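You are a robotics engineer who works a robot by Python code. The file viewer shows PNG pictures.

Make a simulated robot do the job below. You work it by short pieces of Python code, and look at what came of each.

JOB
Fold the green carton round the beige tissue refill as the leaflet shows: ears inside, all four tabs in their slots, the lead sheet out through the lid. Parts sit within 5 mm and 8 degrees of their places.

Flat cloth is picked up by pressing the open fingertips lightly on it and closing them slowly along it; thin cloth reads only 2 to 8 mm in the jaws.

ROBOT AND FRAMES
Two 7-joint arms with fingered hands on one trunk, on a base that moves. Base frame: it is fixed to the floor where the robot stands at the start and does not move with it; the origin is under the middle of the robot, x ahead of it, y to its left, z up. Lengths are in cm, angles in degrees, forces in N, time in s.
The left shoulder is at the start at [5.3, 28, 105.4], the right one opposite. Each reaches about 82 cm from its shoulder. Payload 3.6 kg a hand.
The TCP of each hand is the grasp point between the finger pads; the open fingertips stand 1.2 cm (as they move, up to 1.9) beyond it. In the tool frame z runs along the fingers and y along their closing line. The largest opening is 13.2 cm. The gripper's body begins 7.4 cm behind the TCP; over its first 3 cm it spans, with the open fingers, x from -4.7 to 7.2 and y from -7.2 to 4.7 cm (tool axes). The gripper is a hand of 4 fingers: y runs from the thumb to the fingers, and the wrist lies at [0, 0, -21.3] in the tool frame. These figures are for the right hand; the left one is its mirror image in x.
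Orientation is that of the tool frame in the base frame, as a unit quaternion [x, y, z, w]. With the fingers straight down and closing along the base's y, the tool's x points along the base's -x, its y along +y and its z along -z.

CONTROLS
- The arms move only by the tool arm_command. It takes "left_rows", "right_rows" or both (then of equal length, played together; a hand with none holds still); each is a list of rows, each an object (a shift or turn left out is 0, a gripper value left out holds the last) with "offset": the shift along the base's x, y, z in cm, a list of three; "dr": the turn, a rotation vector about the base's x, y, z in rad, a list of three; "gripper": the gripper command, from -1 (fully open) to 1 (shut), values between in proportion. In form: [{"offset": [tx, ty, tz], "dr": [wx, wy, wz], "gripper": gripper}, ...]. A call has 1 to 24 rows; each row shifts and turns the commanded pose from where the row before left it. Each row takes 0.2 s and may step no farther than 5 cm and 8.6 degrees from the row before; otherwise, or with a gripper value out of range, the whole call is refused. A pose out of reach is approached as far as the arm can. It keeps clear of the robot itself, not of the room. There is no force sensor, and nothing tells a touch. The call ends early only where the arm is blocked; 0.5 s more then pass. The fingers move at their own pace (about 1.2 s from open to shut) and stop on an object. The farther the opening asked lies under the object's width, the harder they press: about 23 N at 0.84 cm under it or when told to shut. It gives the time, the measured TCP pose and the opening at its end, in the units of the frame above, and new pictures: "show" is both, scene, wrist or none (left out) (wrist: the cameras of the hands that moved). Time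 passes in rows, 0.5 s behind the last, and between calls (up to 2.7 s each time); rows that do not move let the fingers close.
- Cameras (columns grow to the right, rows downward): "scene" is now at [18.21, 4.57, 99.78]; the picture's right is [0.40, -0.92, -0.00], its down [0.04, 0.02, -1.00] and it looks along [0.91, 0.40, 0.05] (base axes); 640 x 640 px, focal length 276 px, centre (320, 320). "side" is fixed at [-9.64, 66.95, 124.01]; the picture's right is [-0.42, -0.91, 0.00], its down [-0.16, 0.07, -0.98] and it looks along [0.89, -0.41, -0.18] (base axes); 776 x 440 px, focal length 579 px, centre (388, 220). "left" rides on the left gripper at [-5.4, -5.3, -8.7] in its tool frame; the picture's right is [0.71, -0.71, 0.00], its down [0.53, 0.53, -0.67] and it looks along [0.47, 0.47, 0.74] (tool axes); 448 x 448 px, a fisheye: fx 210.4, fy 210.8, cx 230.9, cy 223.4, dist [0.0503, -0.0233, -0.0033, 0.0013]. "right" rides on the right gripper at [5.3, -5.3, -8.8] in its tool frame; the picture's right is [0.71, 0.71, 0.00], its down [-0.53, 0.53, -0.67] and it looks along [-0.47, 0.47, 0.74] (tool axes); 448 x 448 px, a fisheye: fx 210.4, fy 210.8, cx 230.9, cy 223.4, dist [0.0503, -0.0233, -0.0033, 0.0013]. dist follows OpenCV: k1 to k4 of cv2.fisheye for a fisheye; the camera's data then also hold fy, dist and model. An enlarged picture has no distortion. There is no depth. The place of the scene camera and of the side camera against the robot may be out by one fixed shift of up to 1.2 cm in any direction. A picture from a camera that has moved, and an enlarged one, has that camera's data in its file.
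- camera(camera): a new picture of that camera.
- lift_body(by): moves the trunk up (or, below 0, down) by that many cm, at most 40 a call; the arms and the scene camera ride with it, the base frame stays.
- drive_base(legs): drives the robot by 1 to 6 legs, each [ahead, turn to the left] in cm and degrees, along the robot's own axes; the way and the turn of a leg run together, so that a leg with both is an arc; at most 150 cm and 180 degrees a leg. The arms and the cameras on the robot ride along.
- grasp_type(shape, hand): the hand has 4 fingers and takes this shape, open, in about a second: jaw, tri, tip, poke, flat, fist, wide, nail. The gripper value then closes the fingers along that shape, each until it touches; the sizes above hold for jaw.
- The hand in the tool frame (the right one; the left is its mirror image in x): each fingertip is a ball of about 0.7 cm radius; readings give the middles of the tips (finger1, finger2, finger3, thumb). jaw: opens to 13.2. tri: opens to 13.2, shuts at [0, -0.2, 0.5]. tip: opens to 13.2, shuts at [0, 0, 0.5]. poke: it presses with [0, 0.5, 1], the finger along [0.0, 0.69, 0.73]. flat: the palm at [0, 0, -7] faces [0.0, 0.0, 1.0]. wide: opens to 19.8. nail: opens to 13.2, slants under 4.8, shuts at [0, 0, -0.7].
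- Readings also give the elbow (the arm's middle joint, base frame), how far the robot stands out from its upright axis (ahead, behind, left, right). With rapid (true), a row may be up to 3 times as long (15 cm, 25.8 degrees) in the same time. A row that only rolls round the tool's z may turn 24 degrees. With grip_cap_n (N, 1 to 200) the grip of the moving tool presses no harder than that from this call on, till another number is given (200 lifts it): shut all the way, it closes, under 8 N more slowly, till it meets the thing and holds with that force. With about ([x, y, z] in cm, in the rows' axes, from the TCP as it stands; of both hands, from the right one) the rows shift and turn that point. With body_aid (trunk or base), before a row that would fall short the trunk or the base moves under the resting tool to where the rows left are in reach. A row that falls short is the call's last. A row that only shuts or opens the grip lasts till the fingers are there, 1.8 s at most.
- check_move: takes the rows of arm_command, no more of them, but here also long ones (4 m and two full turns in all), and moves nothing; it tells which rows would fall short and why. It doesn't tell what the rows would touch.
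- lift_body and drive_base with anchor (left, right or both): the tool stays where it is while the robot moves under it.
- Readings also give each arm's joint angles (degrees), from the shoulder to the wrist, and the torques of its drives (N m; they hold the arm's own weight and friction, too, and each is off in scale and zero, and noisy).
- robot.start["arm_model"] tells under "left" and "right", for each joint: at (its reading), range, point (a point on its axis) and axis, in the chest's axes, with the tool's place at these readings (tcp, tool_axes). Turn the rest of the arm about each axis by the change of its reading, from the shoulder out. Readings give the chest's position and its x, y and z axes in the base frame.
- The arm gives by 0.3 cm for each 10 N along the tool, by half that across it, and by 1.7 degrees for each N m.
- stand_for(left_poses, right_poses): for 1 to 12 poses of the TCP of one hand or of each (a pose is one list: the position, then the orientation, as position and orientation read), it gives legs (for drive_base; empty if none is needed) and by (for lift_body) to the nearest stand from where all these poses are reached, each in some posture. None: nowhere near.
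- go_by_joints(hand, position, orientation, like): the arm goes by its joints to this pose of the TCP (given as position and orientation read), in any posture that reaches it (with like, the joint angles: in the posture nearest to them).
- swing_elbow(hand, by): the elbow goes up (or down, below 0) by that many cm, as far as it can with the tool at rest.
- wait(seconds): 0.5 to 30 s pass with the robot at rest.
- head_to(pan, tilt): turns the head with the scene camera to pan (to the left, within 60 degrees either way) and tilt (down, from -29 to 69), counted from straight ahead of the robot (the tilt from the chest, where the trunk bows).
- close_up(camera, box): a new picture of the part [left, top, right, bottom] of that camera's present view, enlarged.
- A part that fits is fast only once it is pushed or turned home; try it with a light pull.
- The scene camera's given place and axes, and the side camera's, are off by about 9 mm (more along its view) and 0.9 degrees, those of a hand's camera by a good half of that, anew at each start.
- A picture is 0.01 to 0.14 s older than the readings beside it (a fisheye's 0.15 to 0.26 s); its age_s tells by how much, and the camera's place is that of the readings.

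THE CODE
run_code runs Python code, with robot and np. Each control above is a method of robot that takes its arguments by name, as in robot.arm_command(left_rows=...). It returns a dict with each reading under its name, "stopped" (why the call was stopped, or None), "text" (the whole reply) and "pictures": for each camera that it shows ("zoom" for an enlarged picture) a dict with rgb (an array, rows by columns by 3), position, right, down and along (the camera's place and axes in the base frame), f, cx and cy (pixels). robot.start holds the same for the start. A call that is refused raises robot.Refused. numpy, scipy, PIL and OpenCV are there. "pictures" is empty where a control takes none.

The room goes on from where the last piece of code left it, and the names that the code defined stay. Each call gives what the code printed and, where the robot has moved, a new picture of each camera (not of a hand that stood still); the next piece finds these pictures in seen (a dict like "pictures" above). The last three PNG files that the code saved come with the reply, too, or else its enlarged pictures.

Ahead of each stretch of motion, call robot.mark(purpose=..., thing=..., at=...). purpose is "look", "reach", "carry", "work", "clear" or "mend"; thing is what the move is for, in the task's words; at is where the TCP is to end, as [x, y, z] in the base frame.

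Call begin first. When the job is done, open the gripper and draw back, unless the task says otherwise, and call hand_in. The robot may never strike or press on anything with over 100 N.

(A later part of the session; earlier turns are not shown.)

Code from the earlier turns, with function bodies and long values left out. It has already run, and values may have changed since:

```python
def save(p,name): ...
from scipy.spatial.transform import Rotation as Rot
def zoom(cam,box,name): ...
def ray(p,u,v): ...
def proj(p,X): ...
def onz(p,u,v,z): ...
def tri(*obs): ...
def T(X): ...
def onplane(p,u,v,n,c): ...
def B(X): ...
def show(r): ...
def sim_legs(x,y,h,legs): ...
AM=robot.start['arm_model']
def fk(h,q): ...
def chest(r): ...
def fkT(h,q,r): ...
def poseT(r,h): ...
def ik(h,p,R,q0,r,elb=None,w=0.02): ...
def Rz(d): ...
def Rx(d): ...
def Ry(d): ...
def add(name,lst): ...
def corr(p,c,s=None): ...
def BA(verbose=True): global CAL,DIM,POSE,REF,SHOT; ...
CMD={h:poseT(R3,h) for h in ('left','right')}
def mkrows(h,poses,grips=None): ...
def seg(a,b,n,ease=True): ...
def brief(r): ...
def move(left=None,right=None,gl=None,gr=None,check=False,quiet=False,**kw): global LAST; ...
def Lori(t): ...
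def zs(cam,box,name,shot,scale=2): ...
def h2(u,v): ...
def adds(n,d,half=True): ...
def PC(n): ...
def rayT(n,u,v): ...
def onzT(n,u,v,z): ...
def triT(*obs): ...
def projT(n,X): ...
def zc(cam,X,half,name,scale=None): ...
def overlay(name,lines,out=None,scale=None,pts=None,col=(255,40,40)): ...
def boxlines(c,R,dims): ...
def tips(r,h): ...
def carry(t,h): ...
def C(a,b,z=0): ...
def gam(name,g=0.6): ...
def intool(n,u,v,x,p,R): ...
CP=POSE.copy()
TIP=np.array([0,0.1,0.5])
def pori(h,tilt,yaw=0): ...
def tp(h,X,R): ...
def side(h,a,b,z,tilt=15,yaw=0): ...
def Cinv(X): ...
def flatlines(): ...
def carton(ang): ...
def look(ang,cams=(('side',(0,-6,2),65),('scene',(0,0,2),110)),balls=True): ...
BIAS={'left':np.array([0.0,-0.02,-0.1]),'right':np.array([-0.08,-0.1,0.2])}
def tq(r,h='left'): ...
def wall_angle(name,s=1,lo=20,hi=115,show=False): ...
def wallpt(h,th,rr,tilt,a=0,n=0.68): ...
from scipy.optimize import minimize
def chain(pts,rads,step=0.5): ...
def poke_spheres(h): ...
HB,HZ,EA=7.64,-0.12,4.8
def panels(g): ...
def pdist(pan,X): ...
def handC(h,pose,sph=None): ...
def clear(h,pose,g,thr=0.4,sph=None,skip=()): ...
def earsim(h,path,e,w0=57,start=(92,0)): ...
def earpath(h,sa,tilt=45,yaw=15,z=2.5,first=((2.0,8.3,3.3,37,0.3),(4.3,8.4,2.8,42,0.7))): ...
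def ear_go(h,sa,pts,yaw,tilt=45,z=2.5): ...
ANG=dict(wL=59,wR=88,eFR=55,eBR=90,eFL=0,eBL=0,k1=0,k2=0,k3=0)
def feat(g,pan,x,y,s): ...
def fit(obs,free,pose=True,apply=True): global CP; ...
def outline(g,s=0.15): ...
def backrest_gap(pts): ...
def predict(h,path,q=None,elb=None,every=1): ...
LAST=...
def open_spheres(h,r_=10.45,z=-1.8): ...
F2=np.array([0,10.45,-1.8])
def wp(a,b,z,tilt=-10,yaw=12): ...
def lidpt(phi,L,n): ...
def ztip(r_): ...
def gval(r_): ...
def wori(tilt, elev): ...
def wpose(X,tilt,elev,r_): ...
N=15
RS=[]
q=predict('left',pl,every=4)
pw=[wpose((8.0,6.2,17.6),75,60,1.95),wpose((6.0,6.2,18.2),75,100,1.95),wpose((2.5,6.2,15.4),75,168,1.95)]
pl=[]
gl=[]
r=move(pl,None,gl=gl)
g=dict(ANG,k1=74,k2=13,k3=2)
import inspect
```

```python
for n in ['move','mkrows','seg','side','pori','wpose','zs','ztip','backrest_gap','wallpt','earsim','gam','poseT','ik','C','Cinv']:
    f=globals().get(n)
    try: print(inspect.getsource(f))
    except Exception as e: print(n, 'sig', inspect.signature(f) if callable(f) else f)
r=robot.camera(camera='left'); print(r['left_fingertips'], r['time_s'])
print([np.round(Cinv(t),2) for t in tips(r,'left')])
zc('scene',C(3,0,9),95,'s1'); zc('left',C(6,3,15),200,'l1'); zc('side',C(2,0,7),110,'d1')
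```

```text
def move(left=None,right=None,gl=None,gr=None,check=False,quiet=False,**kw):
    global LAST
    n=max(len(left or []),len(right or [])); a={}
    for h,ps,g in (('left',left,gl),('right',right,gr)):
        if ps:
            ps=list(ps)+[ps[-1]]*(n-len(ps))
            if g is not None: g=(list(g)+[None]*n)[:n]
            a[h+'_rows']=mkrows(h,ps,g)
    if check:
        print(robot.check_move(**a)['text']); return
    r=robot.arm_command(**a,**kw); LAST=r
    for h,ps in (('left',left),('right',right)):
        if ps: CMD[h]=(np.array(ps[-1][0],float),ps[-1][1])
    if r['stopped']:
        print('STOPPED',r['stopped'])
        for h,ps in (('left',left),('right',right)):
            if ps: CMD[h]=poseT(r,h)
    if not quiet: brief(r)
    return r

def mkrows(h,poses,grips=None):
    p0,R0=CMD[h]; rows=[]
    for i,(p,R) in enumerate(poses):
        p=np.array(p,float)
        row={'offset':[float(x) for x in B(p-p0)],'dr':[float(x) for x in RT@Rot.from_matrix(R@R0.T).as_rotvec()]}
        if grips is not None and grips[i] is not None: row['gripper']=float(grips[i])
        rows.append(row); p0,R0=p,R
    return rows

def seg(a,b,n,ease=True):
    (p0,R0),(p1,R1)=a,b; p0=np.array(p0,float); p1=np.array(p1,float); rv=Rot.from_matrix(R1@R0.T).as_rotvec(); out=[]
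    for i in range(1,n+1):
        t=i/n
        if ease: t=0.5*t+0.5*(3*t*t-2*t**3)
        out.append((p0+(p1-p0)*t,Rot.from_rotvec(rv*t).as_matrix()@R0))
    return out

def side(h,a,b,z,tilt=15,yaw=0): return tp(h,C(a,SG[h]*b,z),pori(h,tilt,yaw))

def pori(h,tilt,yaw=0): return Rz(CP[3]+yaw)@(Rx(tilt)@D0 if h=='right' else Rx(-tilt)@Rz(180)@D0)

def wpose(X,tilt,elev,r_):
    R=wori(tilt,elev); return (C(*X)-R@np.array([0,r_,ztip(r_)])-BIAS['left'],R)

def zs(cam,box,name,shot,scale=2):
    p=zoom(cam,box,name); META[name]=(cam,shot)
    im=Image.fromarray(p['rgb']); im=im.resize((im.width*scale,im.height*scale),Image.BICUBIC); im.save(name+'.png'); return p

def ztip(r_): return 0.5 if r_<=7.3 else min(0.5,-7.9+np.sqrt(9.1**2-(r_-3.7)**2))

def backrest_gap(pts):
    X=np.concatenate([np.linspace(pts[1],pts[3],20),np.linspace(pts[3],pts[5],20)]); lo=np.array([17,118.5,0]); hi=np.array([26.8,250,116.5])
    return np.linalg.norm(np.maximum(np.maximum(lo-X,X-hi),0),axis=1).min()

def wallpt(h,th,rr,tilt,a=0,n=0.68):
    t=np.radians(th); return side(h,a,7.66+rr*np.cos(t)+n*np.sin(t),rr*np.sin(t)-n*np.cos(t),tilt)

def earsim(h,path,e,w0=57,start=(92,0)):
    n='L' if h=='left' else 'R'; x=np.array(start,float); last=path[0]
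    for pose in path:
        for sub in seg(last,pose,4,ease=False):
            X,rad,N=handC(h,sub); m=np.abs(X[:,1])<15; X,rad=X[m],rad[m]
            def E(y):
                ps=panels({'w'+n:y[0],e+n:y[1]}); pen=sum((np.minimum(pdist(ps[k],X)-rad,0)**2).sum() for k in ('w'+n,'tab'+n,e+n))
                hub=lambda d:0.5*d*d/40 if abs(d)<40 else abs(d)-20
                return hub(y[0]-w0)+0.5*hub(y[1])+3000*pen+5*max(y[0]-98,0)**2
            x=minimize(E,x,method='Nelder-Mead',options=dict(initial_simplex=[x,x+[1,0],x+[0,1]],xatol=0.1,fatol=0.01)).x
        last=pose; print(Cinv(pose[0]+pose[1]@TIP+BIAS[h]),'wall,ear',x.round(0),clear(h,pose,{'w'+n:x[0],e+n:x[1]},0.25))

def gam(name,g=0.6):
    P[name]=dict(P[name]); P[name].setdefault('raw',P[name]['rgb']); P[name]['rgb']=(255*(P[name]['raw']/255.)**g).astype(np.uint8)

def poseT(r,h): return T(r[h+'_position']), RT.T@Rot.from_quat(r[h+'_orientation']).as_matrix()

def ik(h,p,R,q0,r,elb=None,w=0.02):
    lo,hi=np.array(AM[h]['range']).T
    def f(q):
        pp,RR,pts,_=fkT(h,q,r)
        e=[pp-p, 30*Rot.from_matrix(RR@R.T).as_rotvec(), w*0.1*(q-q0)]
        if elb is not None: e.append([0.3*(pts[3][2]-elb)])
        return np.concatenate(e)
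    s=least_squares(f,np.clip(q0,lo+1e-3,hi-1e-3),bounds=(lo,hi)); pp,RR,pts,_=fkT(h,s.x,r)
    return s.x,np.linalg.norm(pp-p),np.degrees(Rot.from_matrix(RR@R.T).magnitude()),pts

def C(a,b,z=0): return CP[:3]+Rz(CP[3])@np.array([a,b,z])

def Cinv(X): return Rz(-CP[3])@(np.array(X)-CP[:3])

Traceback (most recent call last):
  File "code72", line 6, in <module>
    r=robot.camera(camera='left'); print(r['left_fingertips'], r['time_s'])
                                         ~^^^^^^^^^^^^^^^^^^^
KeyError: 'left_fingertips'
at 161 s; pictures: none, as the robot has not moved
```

```python
zc('scene',C(3,0,9),95,'s1'); zc('left',C(6,3,15),200,'l1'); zc('side',C(2,0,7),110,'d1')
print([np.round(Cinv(t),2) for t in tips(LAST,'left')])
```

```text
[array([-1.86,  5.9 , 22.99]), array([ 8.27,  5.72, 18.42]), array([ 8.77,  8.11, 14.11]), array([ 3.37,  8.56, 13.27])]
at 161 s; pictures: s1.png, l1.png, d1.png
```

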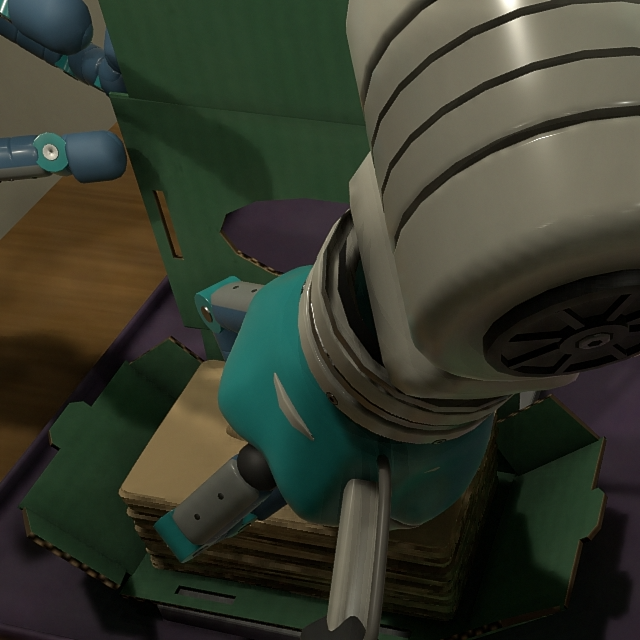

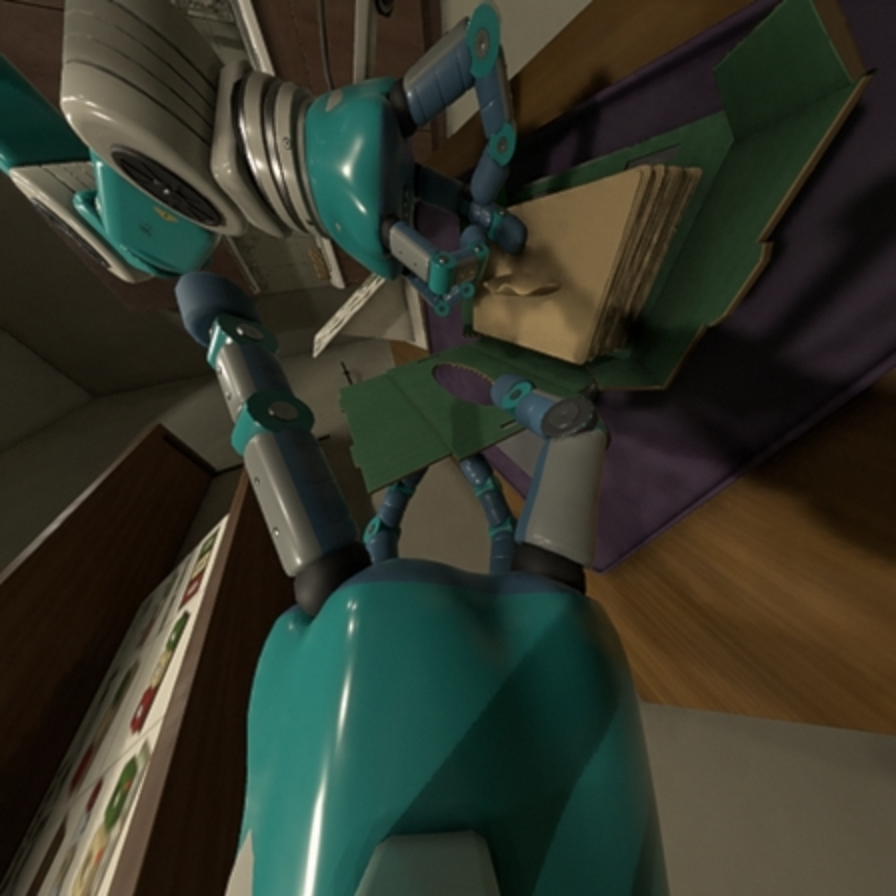

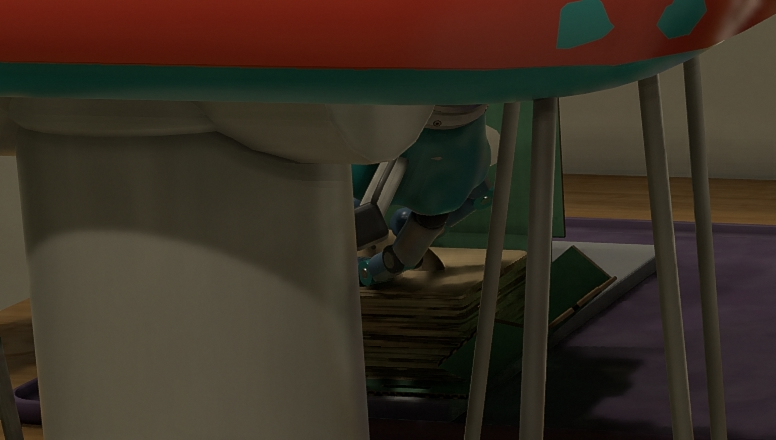

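```python
r=robot.wait(seconds=0.5); LAST=r
print(r['left_fingertips'], r['left_grip_width'], r['time_s']); brief(r)
print([np.round(Cinv(t),2) for t in tips(r,'left')])
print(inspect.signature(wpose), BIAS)
```

```text
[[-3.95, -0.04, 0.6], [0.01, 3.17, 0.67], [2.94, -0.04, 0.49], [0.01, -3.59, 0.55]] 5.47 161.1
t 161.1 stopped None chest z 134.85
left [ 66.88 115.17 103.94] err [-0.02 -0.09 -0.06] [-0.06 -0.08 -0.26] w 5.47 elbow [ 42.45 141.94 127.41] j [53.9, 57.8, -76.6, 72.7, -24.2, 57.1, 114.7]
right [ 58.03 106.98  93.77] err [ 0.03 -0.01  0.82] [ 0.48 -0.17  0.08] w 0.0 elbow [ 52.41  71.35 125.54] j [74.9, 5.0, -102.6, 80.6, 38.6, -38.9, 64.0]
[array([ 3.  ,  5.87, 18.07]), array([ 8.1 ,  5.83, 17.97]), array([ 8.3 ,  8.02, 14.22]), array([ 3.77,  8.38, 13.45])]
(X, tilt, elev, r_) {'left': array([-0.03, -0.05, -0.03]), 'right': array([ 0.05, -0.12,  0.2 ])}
at 161 s; pictures: scene, side
```

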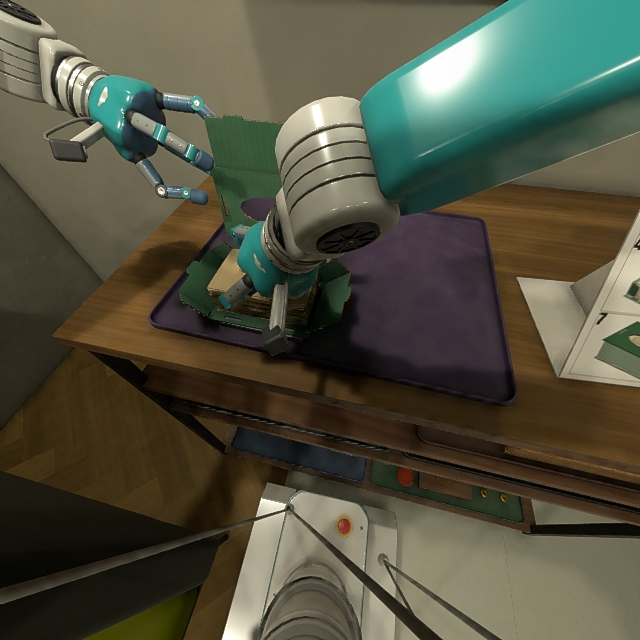

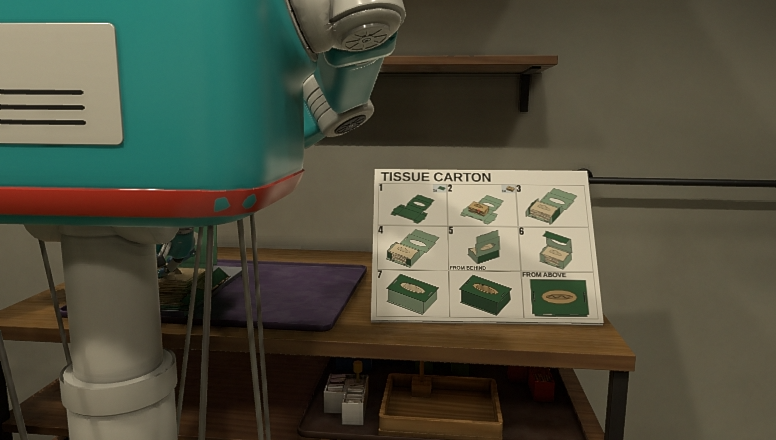

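```python
zs('side',[440,222,610,322],'leaf1','leaf1',1)
zs('side',[372,262,482,324],'leaf2','leaf2',1)
zc('left',C(6,5,15),160,'l1')
```

```text
at 161 s; pictures: leaf1.png, leaf2.png, l1.png
```

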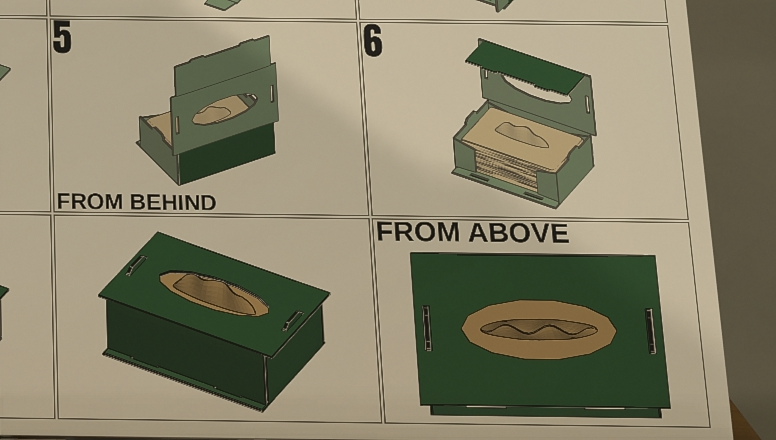

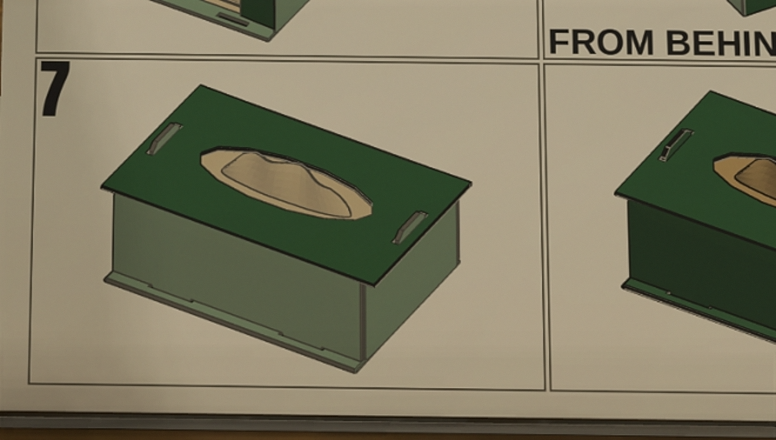

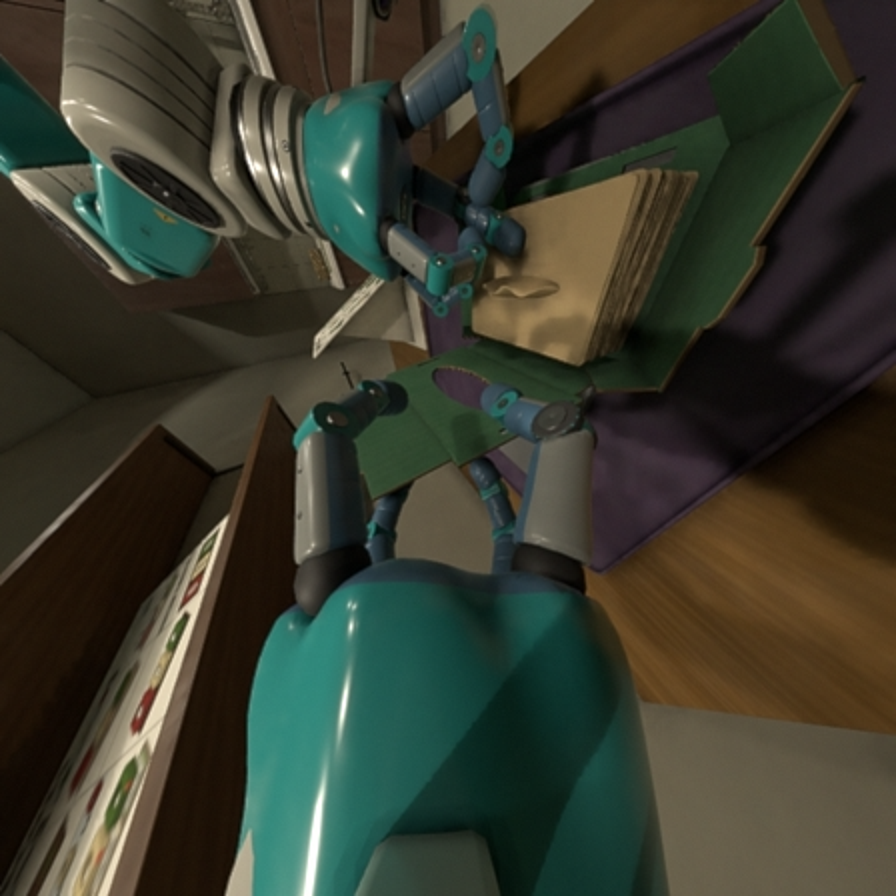

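```python
zc('scene',C(6,9,15),70,'s1',2)
ANG.update(k1=75,k2=12,k3=2)
p,R=poseT(LAST,'left')
S,N=open_spheres('left',3.3,0.5)
pts=[(p+R@s[:3],s[3]) for s,n in zip(S,N) if n not in('palm','cam')][::2]
overlay('s1',outline(ANG),out='o1',pts=pts,scale=2)
overlay('l1',outline(ANG),out='o2',pts=pts,scale=2)
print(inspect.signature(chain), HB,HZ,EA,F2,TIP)
```

```text
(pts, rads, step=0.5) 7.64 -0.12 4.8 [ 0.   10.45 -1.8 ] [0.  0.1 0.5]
at 161 s; pictures: s1.png, o1.png, o2.png
```

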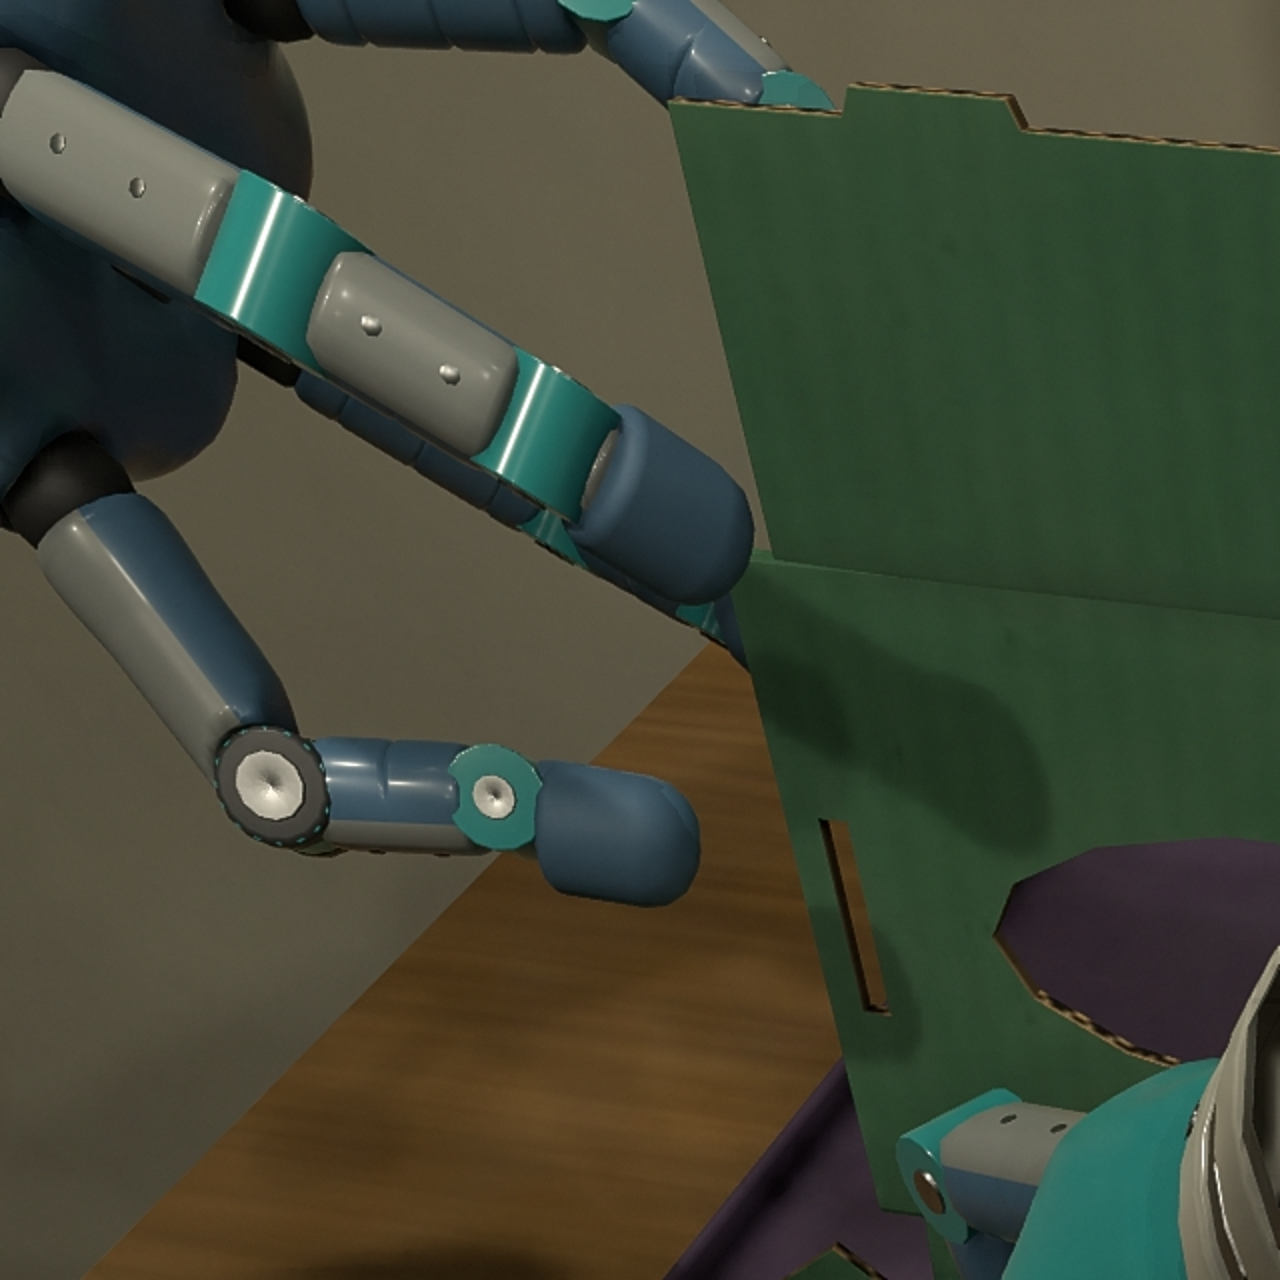

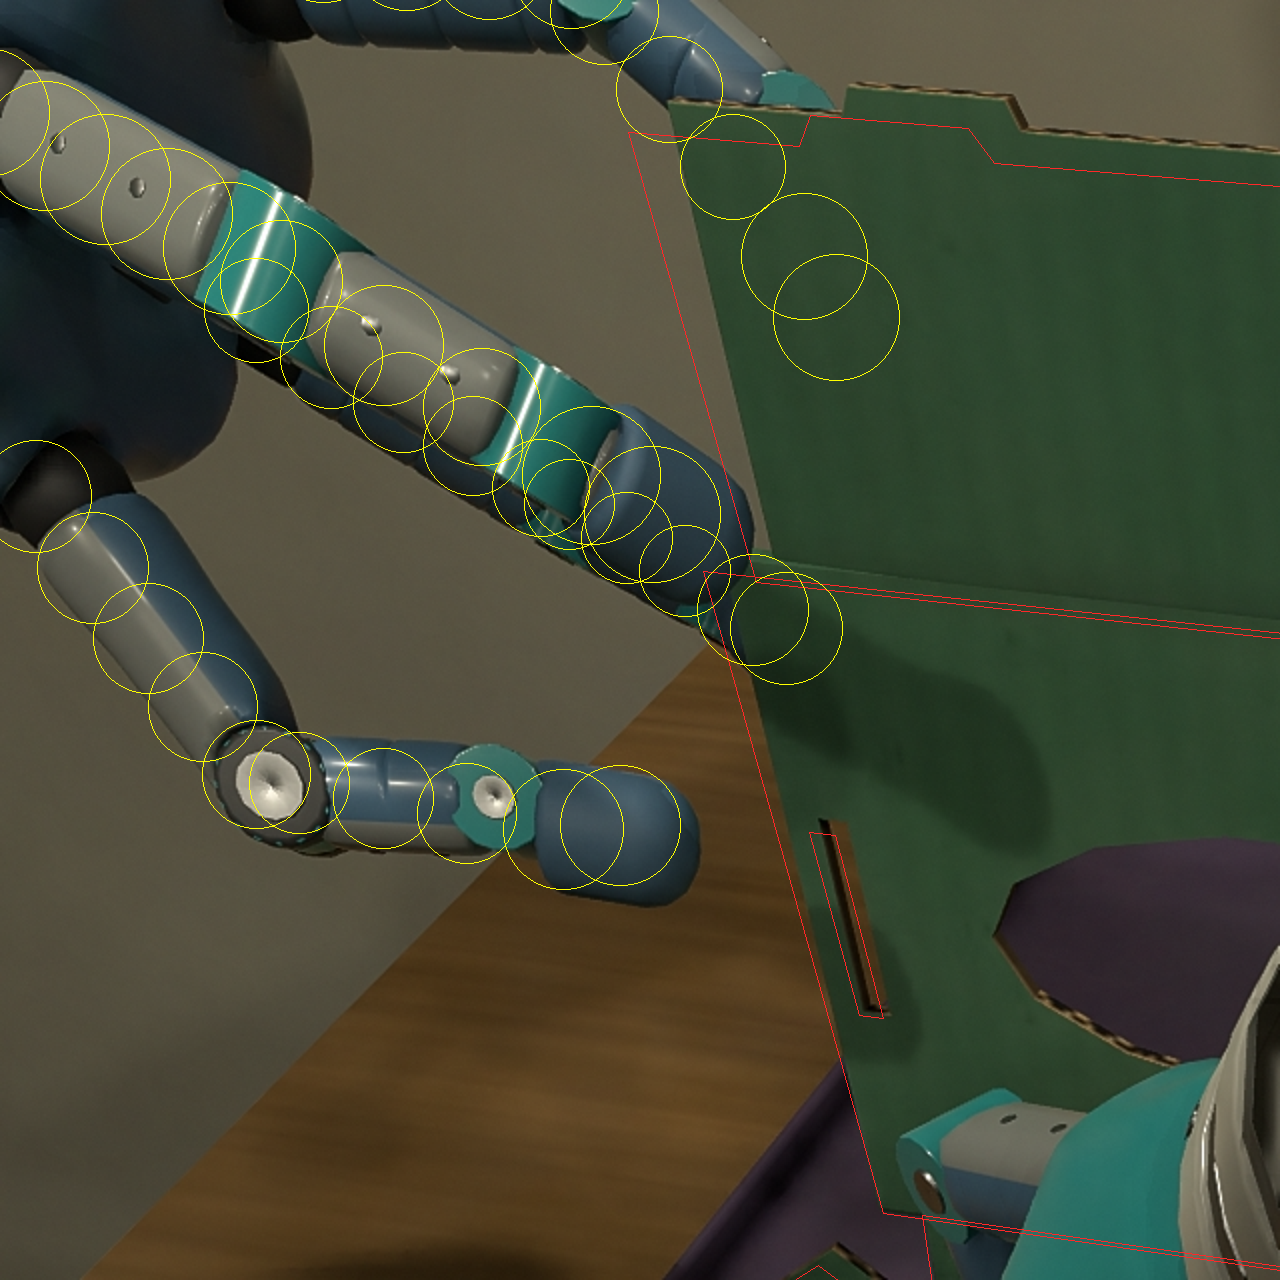

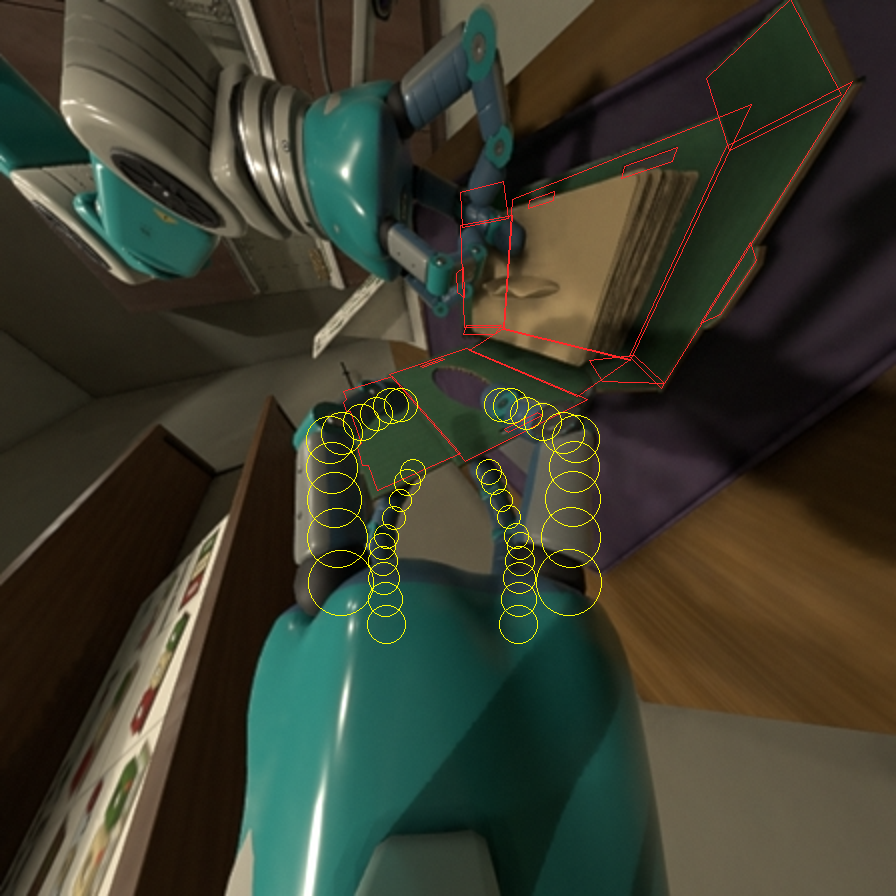

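```python
def rori(tilt,yaw,elev): return pori('left',tilt,yaw)@Rz(elev-90)
def opose(O,tilt,yaw,elev):
    R=rori(tilt,yaw,elev); return (C(*O)-R@np.array([0,0,0.5])-BIAS['left'],R)
def K23(k1,k2):
    K2=np.array([5.2,HZ])+5.5*np.array([np.cos(np.radians(k1)),np.sin(np.radians(k1))]); t=np.radians(k1+k2)
    return K2,K2+10.4*np.array([np.cos(t),np.sin(t)])
def wrench(k1,k2,k3,r_,dB=1.6,nB=1.15,Ob=6.7,tilt=75,yaw=12):
    K2,K3=K23(k1,k2); t=np.radians(k1+k2); l=np.array([np.cos(t),np.sin(t)]); n=np.array([-l[1],l[0]])
    Bp=K3-dB*l+nB*n; t3=t+np.radians(k3); f=np.array([np.cos(t3),np.sin(t3)]); m=np.array([f[1],-f[0]])
    q=K3+1.0*m-Bp; D=2*r_*0.975; s=-q@f+np.sqrt(max(D*D-(q@m)**2,0)); A=K3+m+s*f
    O=(A+Bp)/2; e=np.degrees(np.arctan2(*(A-Bp)[::-1]))%360
    return opose((O[0],Ob,O[1]),tilt,yaw,e),s,e
hub=lambda d:0.5*d*d/40 if abs(d)<40 else abs(d)-20
def chainsim(path,rs,x0,set0,last=None,show=True,h='left',sphf=None):
    x=np.array(x0,float); st=np.array(set0,float); last=last or CMD[h]; r0=rs[0]
    for pose,r_ in zip(path,rs):
        for i,sub in enumerate(seg(last,pose,4,ease=False)):
            sph=sphf or open_spheres(h,r0+(r_-r0)*(i+1)/4,0.5)
            X,rad,N=handC(h,sub,sph); m=np.abs(X[:,1])<9.6; Xm,rm=X[m],rad[m]
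            def E(y):
                ps=panels({'k1':y[0],'k2':y[1],'k3':y[2]})
                pen=sum((np.minimum(pdist(ps[k],Xm)-rm,0)**2).sum() for k in ('lid','flap')) if len(Xm) else 0
                return sum(hub(y[j]-st[j]) for j in range(3))+1500*pen+5*max(y[0]-95,0)**2+0.02*((y-x)**2).sum()
            x=minimize(E,x,method='Nelder-Mead',options=dict(initial_simplex=[x,x+[.5,0,0],x+[0,.5,0],x+[0,0,.5]],xatol=0.05,fatol=0.005)).x
            st=np.clip(st,x-40,x+40)
        last=pose; r0=r_; g=dict(ANG); g.update(k1=x[0],k2=x[1],k3=x[2])
        if show: print(x.round(0),'K3',K23(x[0],x[1])[1].round(1),clear(h,pose,g,0.3,sph))
    return x,st
keys=[(76,12,4),(76,12,20),(76,12,35),(76,12,50),(76,12,65),(76,12,80),(76,12,92),(76,12,102)]
W=[wrench(*k,2.0) for k in keys]
print([(round(w[1],1),round(w[2])) for w in W])
path=seg(CMD['left'],W[0][0],4)+[w[0] for w in W[1:]]
rs=[3.4,3.0,2.5,2.0]+[2.0]*7
chainsim(path,rs,(75,12,2),(52,0,0))
predict('left',path,every=2)
```

```text
[(np.float64(1.7), 57), (np.float64(1.8), 66), (np.float64(2.0), 76), (np.float64(2.4), 89), (np.float64(2.9), 104), (np.float64(3.6), 123), (np.float64(4.1), 139), (np.float64(4.6), 153)]
[73. 14.  3.] K3 [ 7.4 15.5] {'f2-flap': -0.0}
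[72. 14.  5.] K3 [ 7.4 15.5] {'f2-flap': -0.0}
[73. 14.  4.] K3 [ 7.3 15.5] {'f2-flap': -0.0}
[73. 15.  3.] K3 [ 7.1 15.5] {'f2-flap': -0.0}
[75. 16.  3.] K3 [ 6.6 15.6] {'th-lid': 0.09, 'f2-flap': -0.0}
[71. 21. 13.] K3 [ 6.5 15.5] {'th-lid': -0.0, 'f2-flap': -0.0}
[66. 29. 26.] K3 [ 6.4 15.3] {'th-lid': -0.01, 'f2-flap': -0.01}
[60. 38. 38.] K3 [ 6.5 15. ] {'th-lid': -0.01, 'f2-flap': -0.01}
[55. 44. 52.] K3 [ 6.6 14.7] {'th-lid': -0.0, 'f2-flap': -0.01, 'th-flap': 0.09}
[56. 42. 70.] K3 [ 6.9 14.7] {'th-lid': -0.0, 'f2-flap': -0.0, 'th-flap': -0.0}
[61. 34. 88.] K3 [ 7.1 15. ] {'th-lid': -0.0, 'f2-flap': -0.01, 'th-flap': -0.01}
0 [ 51.  58. -75.  73. -22.  56. 112.] elbow [ 41.61 142.32 126.45] err 0.0 gap 15.3
2 [ 44.  57. -68.  74. -17.  52. 104.] elbow [ 39.54 142.8  123.8 ] err 0.0 gap 13.1
4 [ 40.  56. -63.  75. -17.  51.  93.] elbow [ 38.39 142.98 122.51] err 0.0 gap 11.8
6 [ 36.  56. -58.  77. -22.  51.  74.] elbow [ 37.2  143.3  121.63] err 0.0 gap 10.7
8 [ 31.  55. -50.  80. -30.  51.  44.] elbow [ 35.47 143.33 119.92] err 0.0 gap 8.7
10 [ 26.  52. -43.  80. -37.  53.  17.] elbow [ 34.2 142.8 118.1] err 0.0 gap 6.8
at 161 s; pictures: none, as the robot has not moved
```

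```python
keys=[(76,12,4),(76,12,20),(76,12,35),(76,12,50),(76,12,65),(76,12,80),(76,12,92),(76,12,102),(76,12,112)]
for yaw,tilt in ((3,72),):
    W=[wrench(*k,2.0,dB=1.4,Ob=6.5,tilt=tilt,yaw=yaw) for k in keys]
    print([(round(float(w[1]),1),round(w[2])) for w in W])
    path=seg(CMD['left'],W[0][0],4)+[w[0] for w in W[1:]]
    rs=[3.4,3.0,2.5,2.0]+[2.0]*8
    x,st=chainsim(path,rs,(75,12,2),(52,0,0))
    q=predict('left',path,every=3)
    keys2=[(82,18,105),(88,25,100),(90,35,95),(90,45,90)]
    W2=[wrench(*k,2.0,dB=1.2,Ob=6.5,tilt=tilt,yaw=yaw) for k in keys2]
    print([(round(float(w[1]),1),round(w[2])) for w in W2])
    chainsim([w[0] for w in W2],[2.0]*4,x,st,last=path[-1])
    predict('left',[w[0] for w in W2],q=q)
    print('elbow raised')
    predict('left',path+[w[0] for w in W2],elb=133,every=4)
print(AM['left']['range'])
```

```text
[(1.9, 57), (2.0, 67), (2.3, 78), (2.7, 92), (3.2, 108), (3.8, 127), (4.3, 143), (4.7, 157), (5.0, 171)]
[73. 14.  3.] K3 [ 7.4 15.5] {'f2-flap': -0.0}
[72. 15.  5.] K3 [ 7.4 15.5] {'f2-flap': -0.0}
[73. 14.  4.] K3 [ 7.2 15.5] {'f2-flap': -0.0}
[74. 15.  3.] K3 [ 7.  15.6] {'f2-flap': -0.0}
[74. 17.  5.] K3 [ 6.6 15.6] {'th-lid': -0.0, 'f2-flap': -0.0}
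[70. 23. 18.] K3 [ 6.5 15.4] {'th-lid': -0.0, 'f2-flap': -0.0}
[65. 31. 30.] K3 [ 6.6 15.2] {'th-lid': -0.01, 'f2-flap': -0.01}
[61. 36. 46.] K3 [ 6.8 15. ] {'th-lid': -0.01, 'f2-flap': -0.01, 'th-flap': 0.29}
[55. 41. 60.] K3 [ 7.1 14.7] {'th-lid': -0.0, 'f2-flap': -0.0, 'th-flap': 0.01}
[55. 34. 69.] K3 [ 8.5 14.8] {'fx+-flap': -0.0, 'f2-flap': -0.0}
[57. 37. 66.] K3 [ 7.6 14.8] {'th-lid': 0.03, 'fx+-flap': -0.01, 'f2-flap': -0.0, 'th-flap': -0.01}
[67. 21. 89.] K3 [ 7.8 15.3] {'th-lid': -0.0, 'fx+-flap': -0.01, 'f2-flap': 0.13, 'th-flap': -0.02}
0 [ 52.  57. -75.  71. -23.  58. 112.] elbow [ 42.11 141.91 126.56] err 0.0 gap 15.5
3 [ 47.  53. -70.  66. -19.  61. 102.] elbow [ 41.52 141.12 123.84] err 0.0 gap 13.8
6 [ 43.  54. -62.  70. -26.  61.  72.] elbow [ 39.89 141.92 122.72] err 0.0 gap 12.6
9 [ 35.  52. -51.  73. -35.  62.  25.] elbow [ 37.71 142.06 120.26] err 0.0 gap 10.2
11 [ 32.  50. -46.  73. -41.  64.  -1.] elbow [ 36.91 141.48 118.66] err 0.0 gap 8.9
[(4.8, 176), (4.7, 182), (4.5, 188), (4.4, 191)]
[74. 24. 84.] K3 [ 5.3 15.5] {'th-lid': 0.0, 'fx+-flap': -0.01, 'f2-flap': 0.16, 'th-flap': -0.01}
[75. 35. 78.] K3 [ 3.2 15. ] {'fx+-flap': -0.0, 'th-flap': 0.01}
[79. 43. 74.] K3 [ 0.9 14.1] {'th-lid': 0.04, 'fx+-flap': -0.0, 'f2-flap': 0.18, 'th-flap': 0.14}
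[78. 50. 74.] K3 [-0.  13.4] {'fx+-flap': -0.0}
0 [ 28.  52. -44.  79. -42.  61.  -6.] elbow [ 34.77 142.7  118.41] err 0.0 gap 7.4
1 [ 23.  53. -43.  84. -43.  60. -12.] elbow [ 32.66 143.42 117.84] err 0.0 gap 5.6
2 [ 20.  53. -42.  85. -44.  59. -18.] elbow [ 31.21 143.55 117.13] err 0.0 gap 4.2
3 [ 18.  53. -41.  85. -45.  59. -23.] elbow [ 30.35 143.4  116.47] err 0.0 gap 3.2
elbow raised
0 [  70.   57. -108.   71.    7.   56.   93.] elbow [ 45.58 140.09 132.24] err 0.0 gap 18.7
4 [  63.   55. -100.   68.    9.   59.   76.] elbow [ 44.57 140.4  129.13] err 0.0 gap 17.3
8 [ 54.  59. -86.  73.  -4.  56.  23.] elbow [ 41.84 142.39 127.16] err 0.0 gap 15.7
12 [ 43.  60. -74.  80. -14.  54. -23.] elbow [ 38.47 144.   124.64] err 0.0 gap 13.2
15 [ 34.  62. -70.  86. -18.  50. -41.] elbow [ 34.85 145.22 122.54] err 0.0 gap 9.9
[[-66.0, 170.0], [-23.0, 147.0], [-147.0, 147.0], [2.0, 144.0], [-164.0, 164.0], [-115.0, 115.0], [-172.0, 172.0]]
at 161 s; pictures: none, as the robot has not moved
```

```python
def mk(keys): return [wrench(k1,k2,k3,r_,dB=dB,nB=1.15,Ob=Ob,tilt=73,yaw=yaw) for k1,k2,k3,r_,dB,Ob,yaw in keys]
K1=[(74,13,4,2.2,1.7,6.6,2),(73,14,17,2.2,1.65,6.6,3),(72,15,30,2.2,1.6,6.6,4),(71,17,42,2.2,1.5,6.6,5),(70,19,54,2.2,1.45,6.6,6)]
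K2_=[(69,20,62,1.75,1.3,6.6,7),(68,21,72,1.75,1.2,6.6,8),(68,21,82,1.75,1.15,6.6,9),(68,21,92,1.75,1.1,6.6,10),(68,21,102,1.75,1.1,6.6,10)]
K3_=[(74,24,100,1.75,1.1,6.6,9),(80,29,97,1.75,1.1,6.6,7),(85,35,95,1.75,1.1,6.6,5),(87,44,93,1.75,1.1,6.6,3)]
W1,W2,W3=mk(K1),mk(K2_),mk(K3_)
print([(round(float(w[1]),1),round(w[2])) for w in W1+W2+W3])
path=seg(CMD['left'],W1[0][0],3)+[w[0] for w in W1[1:]+W2+W3]
rs=[3.2,2.7,2.2]+[2.2]*4+[1.75]*9
x,st=chainsim(path,rs,(75,12,2),(52,0,0)); print(st)
for d in ([0,0.4,0],[0,-0.4,0],[0,0,0.4],[0,0,-0.4]):
    pth=[(p_+np.array(d),R_) for p_,R_ in path]
    x,st=chainsim(pth[:12],rs[:12],(75,12,2),(52,0,0),show=False); x2,st2=chainsim(pth[12:],rs[12:],x,st,last=pth[11],show=False); print(d,x.round(),x2.round(),st2.round())
predict('left',path,elb=134,every=3)
```

```text
[(2.0, 59), (2.2, 67), (2.4, 76), (2.9, 88), (3.3, 101), (2.5, 99), (3.0, 114), (3.5, 129), (3.9, 144), (4.2, 158), (4.2, 164), (4.1, 171), (4.0, 179), (3.9, 187)]
[73. 14.  3.] K3 [ 7.4 15.5] {'f2-flap': -0.0}
[73. 14.  3.] K3 [ 7.4 15.5] {'f2-flap': -0.0}
[73. 14.  3.] K3 [ 7.4 15.5] {'f2-flap': -0.0}
[73. 16.  4.] K3 [ 7.  15.5] {'th-lid': -0.0, 'f2-flap': -0.0}
[68. 22. 15.] K3 [ 7.1 15.4] {'th-lid': -0.0, 'f2-flap': -0.0}
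[65. 28. 27.] K3 [ 7.  15.2] {'th-lid': -0.01, 'f2-flap': -0.0}
[60. 35. 37.] K3 [ 6.9 15. ] {'th-lid': -0.0, 'f2-flap': -0.01}
[58. 37. 40.] K3 [ 7.  14.9] {'th-lid': -0.01, 'f2-flap': -0.01, 'th-flap': 0.26}
[55. 41. 52.] K3 [ 7.3 14.7] {'th-lid': -0.0, 'f2-flap': -0.01, 'th-flap': 0.06}
[56. 38. 67.] K3 [ 7.5 14.8] {'th-lid': -0.0, 'f2-flap': -0.01, 'th-flap': -0.0}
[63. 27. 87.] K3 [ 7.8 15.2] {'th-lid': -0.0, 'f2-flap': -0.01, 'th-flap': -0.01}
[ 75.   7. 107.] K3 [ 8.  15.5] {'th-lid': -0.03, 'f2-flap': -0.05, 'th-flap': -0.07}
[ 79.  13. 105.] K3 [ 5.9 15.7] {'th-lid': -0.01, 'f2-flap': -0.02, 'th-flap': -0.03}
[80. 24. 99.] K3 [ 3.6 15.4] {'th-lid': -0.0, 'f2-flap': -0.01, 'th-flap': -0.01}
[59.  8. 75.] K3 [12.2 14.1] {}
[53.  3. 69.] K3 [14.3 12.9] {}
[52.    2.6  67.52]
[0, 0.4, 0] [ 74.   8. 107.] [54.  3. 69.] [52.  2. 67.]
[0, -0.4, 0] [ 76.   6. 108.] [52.  3. 68.] [52.  2. 68.]
[0, 0, 0.4] [ 79.   2. 103.] [53.  0. 65.] [52.  0. 65.]
[0, 0, -0.4] [ 63.  26. 103.] [53. 10. 64.] [52.  9. 63.]
0 [  72.   55. -113.   70.   14.   57.   88.] elbow [ 46.31 139.29 132.67] err 0.0 gap 18.9
3 [  65.   53. -106.   65.   16.   62.   72.] elbow [ 45.56 139.39 129.52] err 0.0 gap 17.6
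6 [ 60.  58. -97.  73.  10.  55.  40.] elbow [ 43.24 141.76 129.07] err 0.0 gap 17.0
9 [ 55.  60. -90.  77.   5.  50.  15.] elbow [ 41.5  142.91 127.77] err 0.0 gap 16.0
12 [ 47.  62. -80.  82.  -3.  47. -17.] elbow [ 38.86 144.33 126.05] err 0.0 gap 14.2
15 [ 39.  62. -76.  84. -11.  51. -42.] elbow [ 36.3  145.02 123.8 ] err 0.0 gap 11.6
at 161 s; pictures: none, as the robot has not moved
```

```python
def dense(start,poses,maxdeg=7.5,maxcm=1.5):
    out=[]; last=start
    for p_ in poses:
        ang=np.degrees(Rot.from_matrix(p_[1]@last[1].T).magnitude()); d=np.linalg.norm(p_[0]-last[0])
        out+=seg(last,p_,max(1,int(np.ceil(max(ang/maxdeg,d/maxcm)))),ease=False); last=p_
    return out
robot.mark(purpose='work',thing='front flap of the carton',at=[float(x) for x in B(W1[-1][0][0])])
r=robot.swing_elbow(hand='left',by=6); LAST=r; brief(r)
path=seg(CMD['left'],W1[0][0],4)+dense(W1[0][0],[w[0] for w in W1[1:]])
print(len(path))
r=move(left=path,gl=[gval(2.2)])
print(r['left_fingertips']); print([np.round(Cinv(t),2) for t in tips(r,'left')])
zc('scene',C(5,6,14),85,'s1'); zc('left',C(6,5,15),160,'l1')
```

```text
t 162.8 stopped None chest z 134.96
left [ 66.92 115.17 103.92] err [ 0.02 -0.09 -0.08] [-0.14 -0.21 -0.17] w 5.58 elbow [ 46.   139.98 133.13] j [71.8, 56.8, -109.5, 72.4, 6.3, 54.6, 95.4]
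right [ 58.22 106.97  93.81] err [ 0.22 -0.01  0.86] [ 0.48 -0.17  0.08] w 0.0 elbow [ 52.15  71.45 125.6 ] j [74.8, 4.9, -102.6, 80.3, 38.5, -38.7, 63.9]
12
t 165.7 stopped None chest z 134.96
left [ 66.44 114.84 104.19] err [-0.02  0.1   0.1 ] [0.14 0.83 0.19] w 2.84 elbow [ 42.62 142.05 128.08] j [56.1, 58.9, -89.6, 73.6, 2.7, 54.4, 45.7]
right [ 58.12 106.98  93.85] err [ 0.12 -0.    0.9 ] [ 0.26 -0.28  0.01] w 0.0 elbow [ 52.11  71.28 125.71] j [74.8, 5.0, -102.6, 80.4, 38.4, -38.8, 64.0]
[[-2.01, 0.04, 0.45], [0.02, 2.0, 0.41], [2.01, 0.0, 0.38], [-0.01, -1.73, 0.42]]
[array([ 3.68,  6.69, 15.95]), array([ 5.38,  6.22, 18.15]), array([ 7.64,  6.96, 16.63]), array([ 5.92,  7.36, 14.64])]
at 166 s; pictures: scene, left, side, s1.png, l1.png
```

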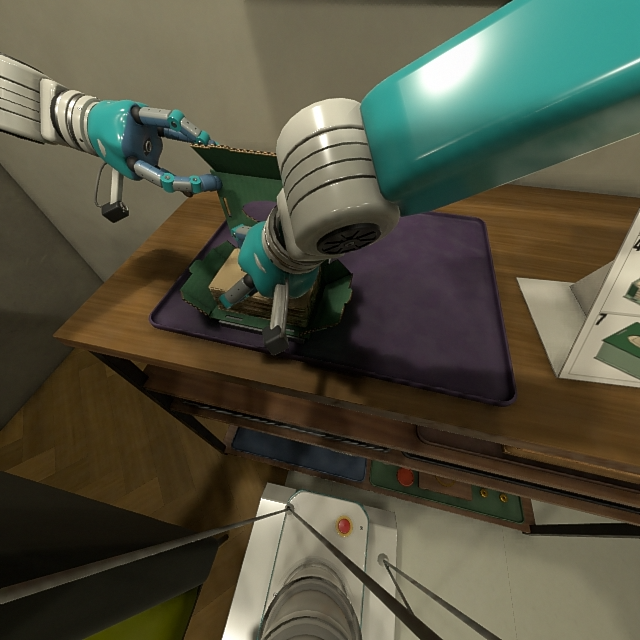

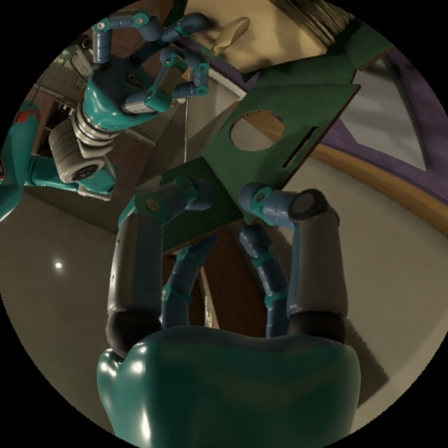

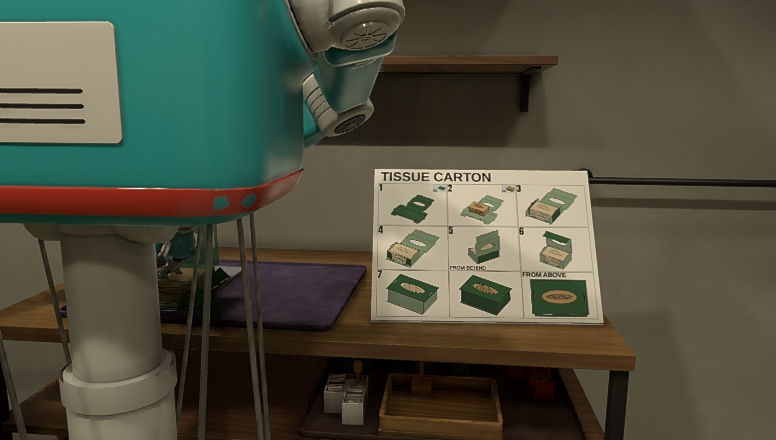

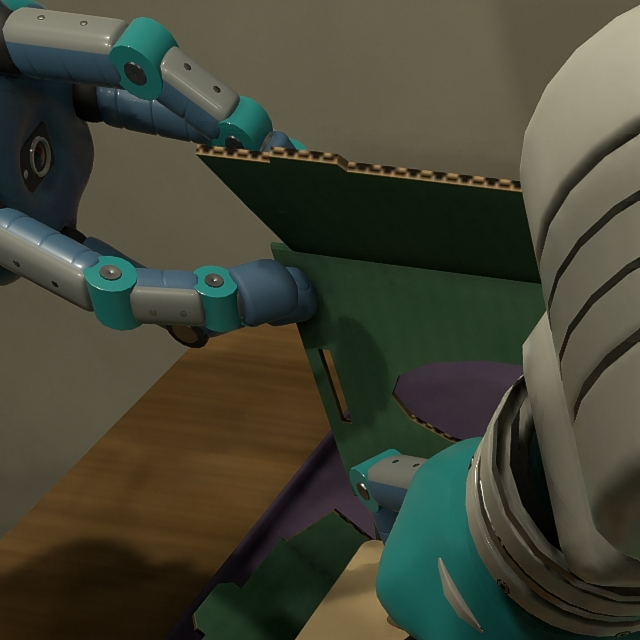

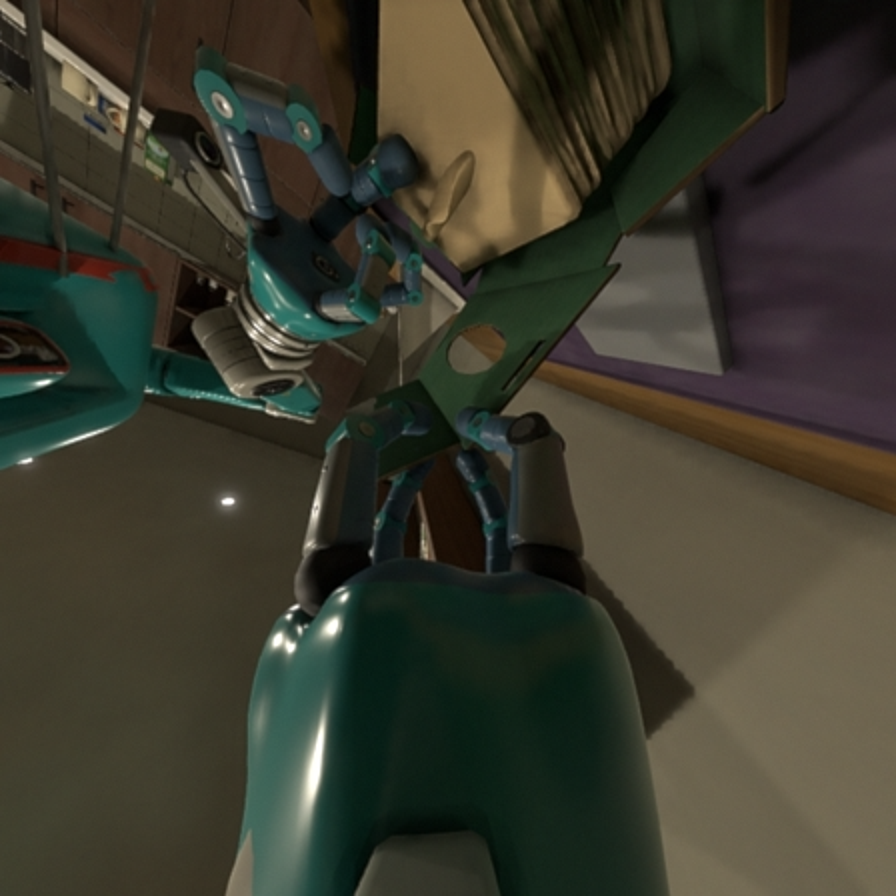

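```python
ANG.update(k1=66,k2=25,k3=45)
d2=lambda u,v:(2*u+0.5,2*v+0.5)
obs=[('s1','flap',5.39,7.62,0,*d2(197,150)),('s1','lid',10.47,8.42,0.15,*d2(272,245)),('s1','lid',6.76,7.84,0.15,*d2(319,349)),('s1','lid',3.75,7.41,0.15,*d2(352,422)),
     ('l1','lid',-0.05,8.42,0,618,265),('l1','lid',-0.05,-8.42,0.15,478,293)]
fit(obs,['k1','k2','k3'],pose=False)
p,R=poseT(LAST,'left'); S,N=open_spheres('left',1.95,0.45)
pts=[(p+R@s[:3],s[3]) for s,n in zip(S,N) if n not in('palm','cam')][::2]
overlay('s1',outline(ANG),out='o1',pts=pts,scale=2); overlay('l1',outline(ANG),out='o2',pts=pts,scale=2)
print(K23(ANG['k1'],ANG['k2']), clear('left',CMD['left'],ANG,0.8,(S,N)))
```

```text
pose [ 60.87 107.57  87.8    0.35] {'k1': 67.4, 'k2': 23.6, 'k3': 36.7} res [ 5.   1.7  2.4  3.5 10.2  3. ]
(array([7.32, 4.96]), array([ 7.13, 15.36])) {'fx+-lid': 0.35, 'th-lid': 0.13, 'fx+-flap': 0.19, 'f2-flap': -0.76, 'th-flap': 0.63}
at 166 s; pictures: o1.png, o2.png
```

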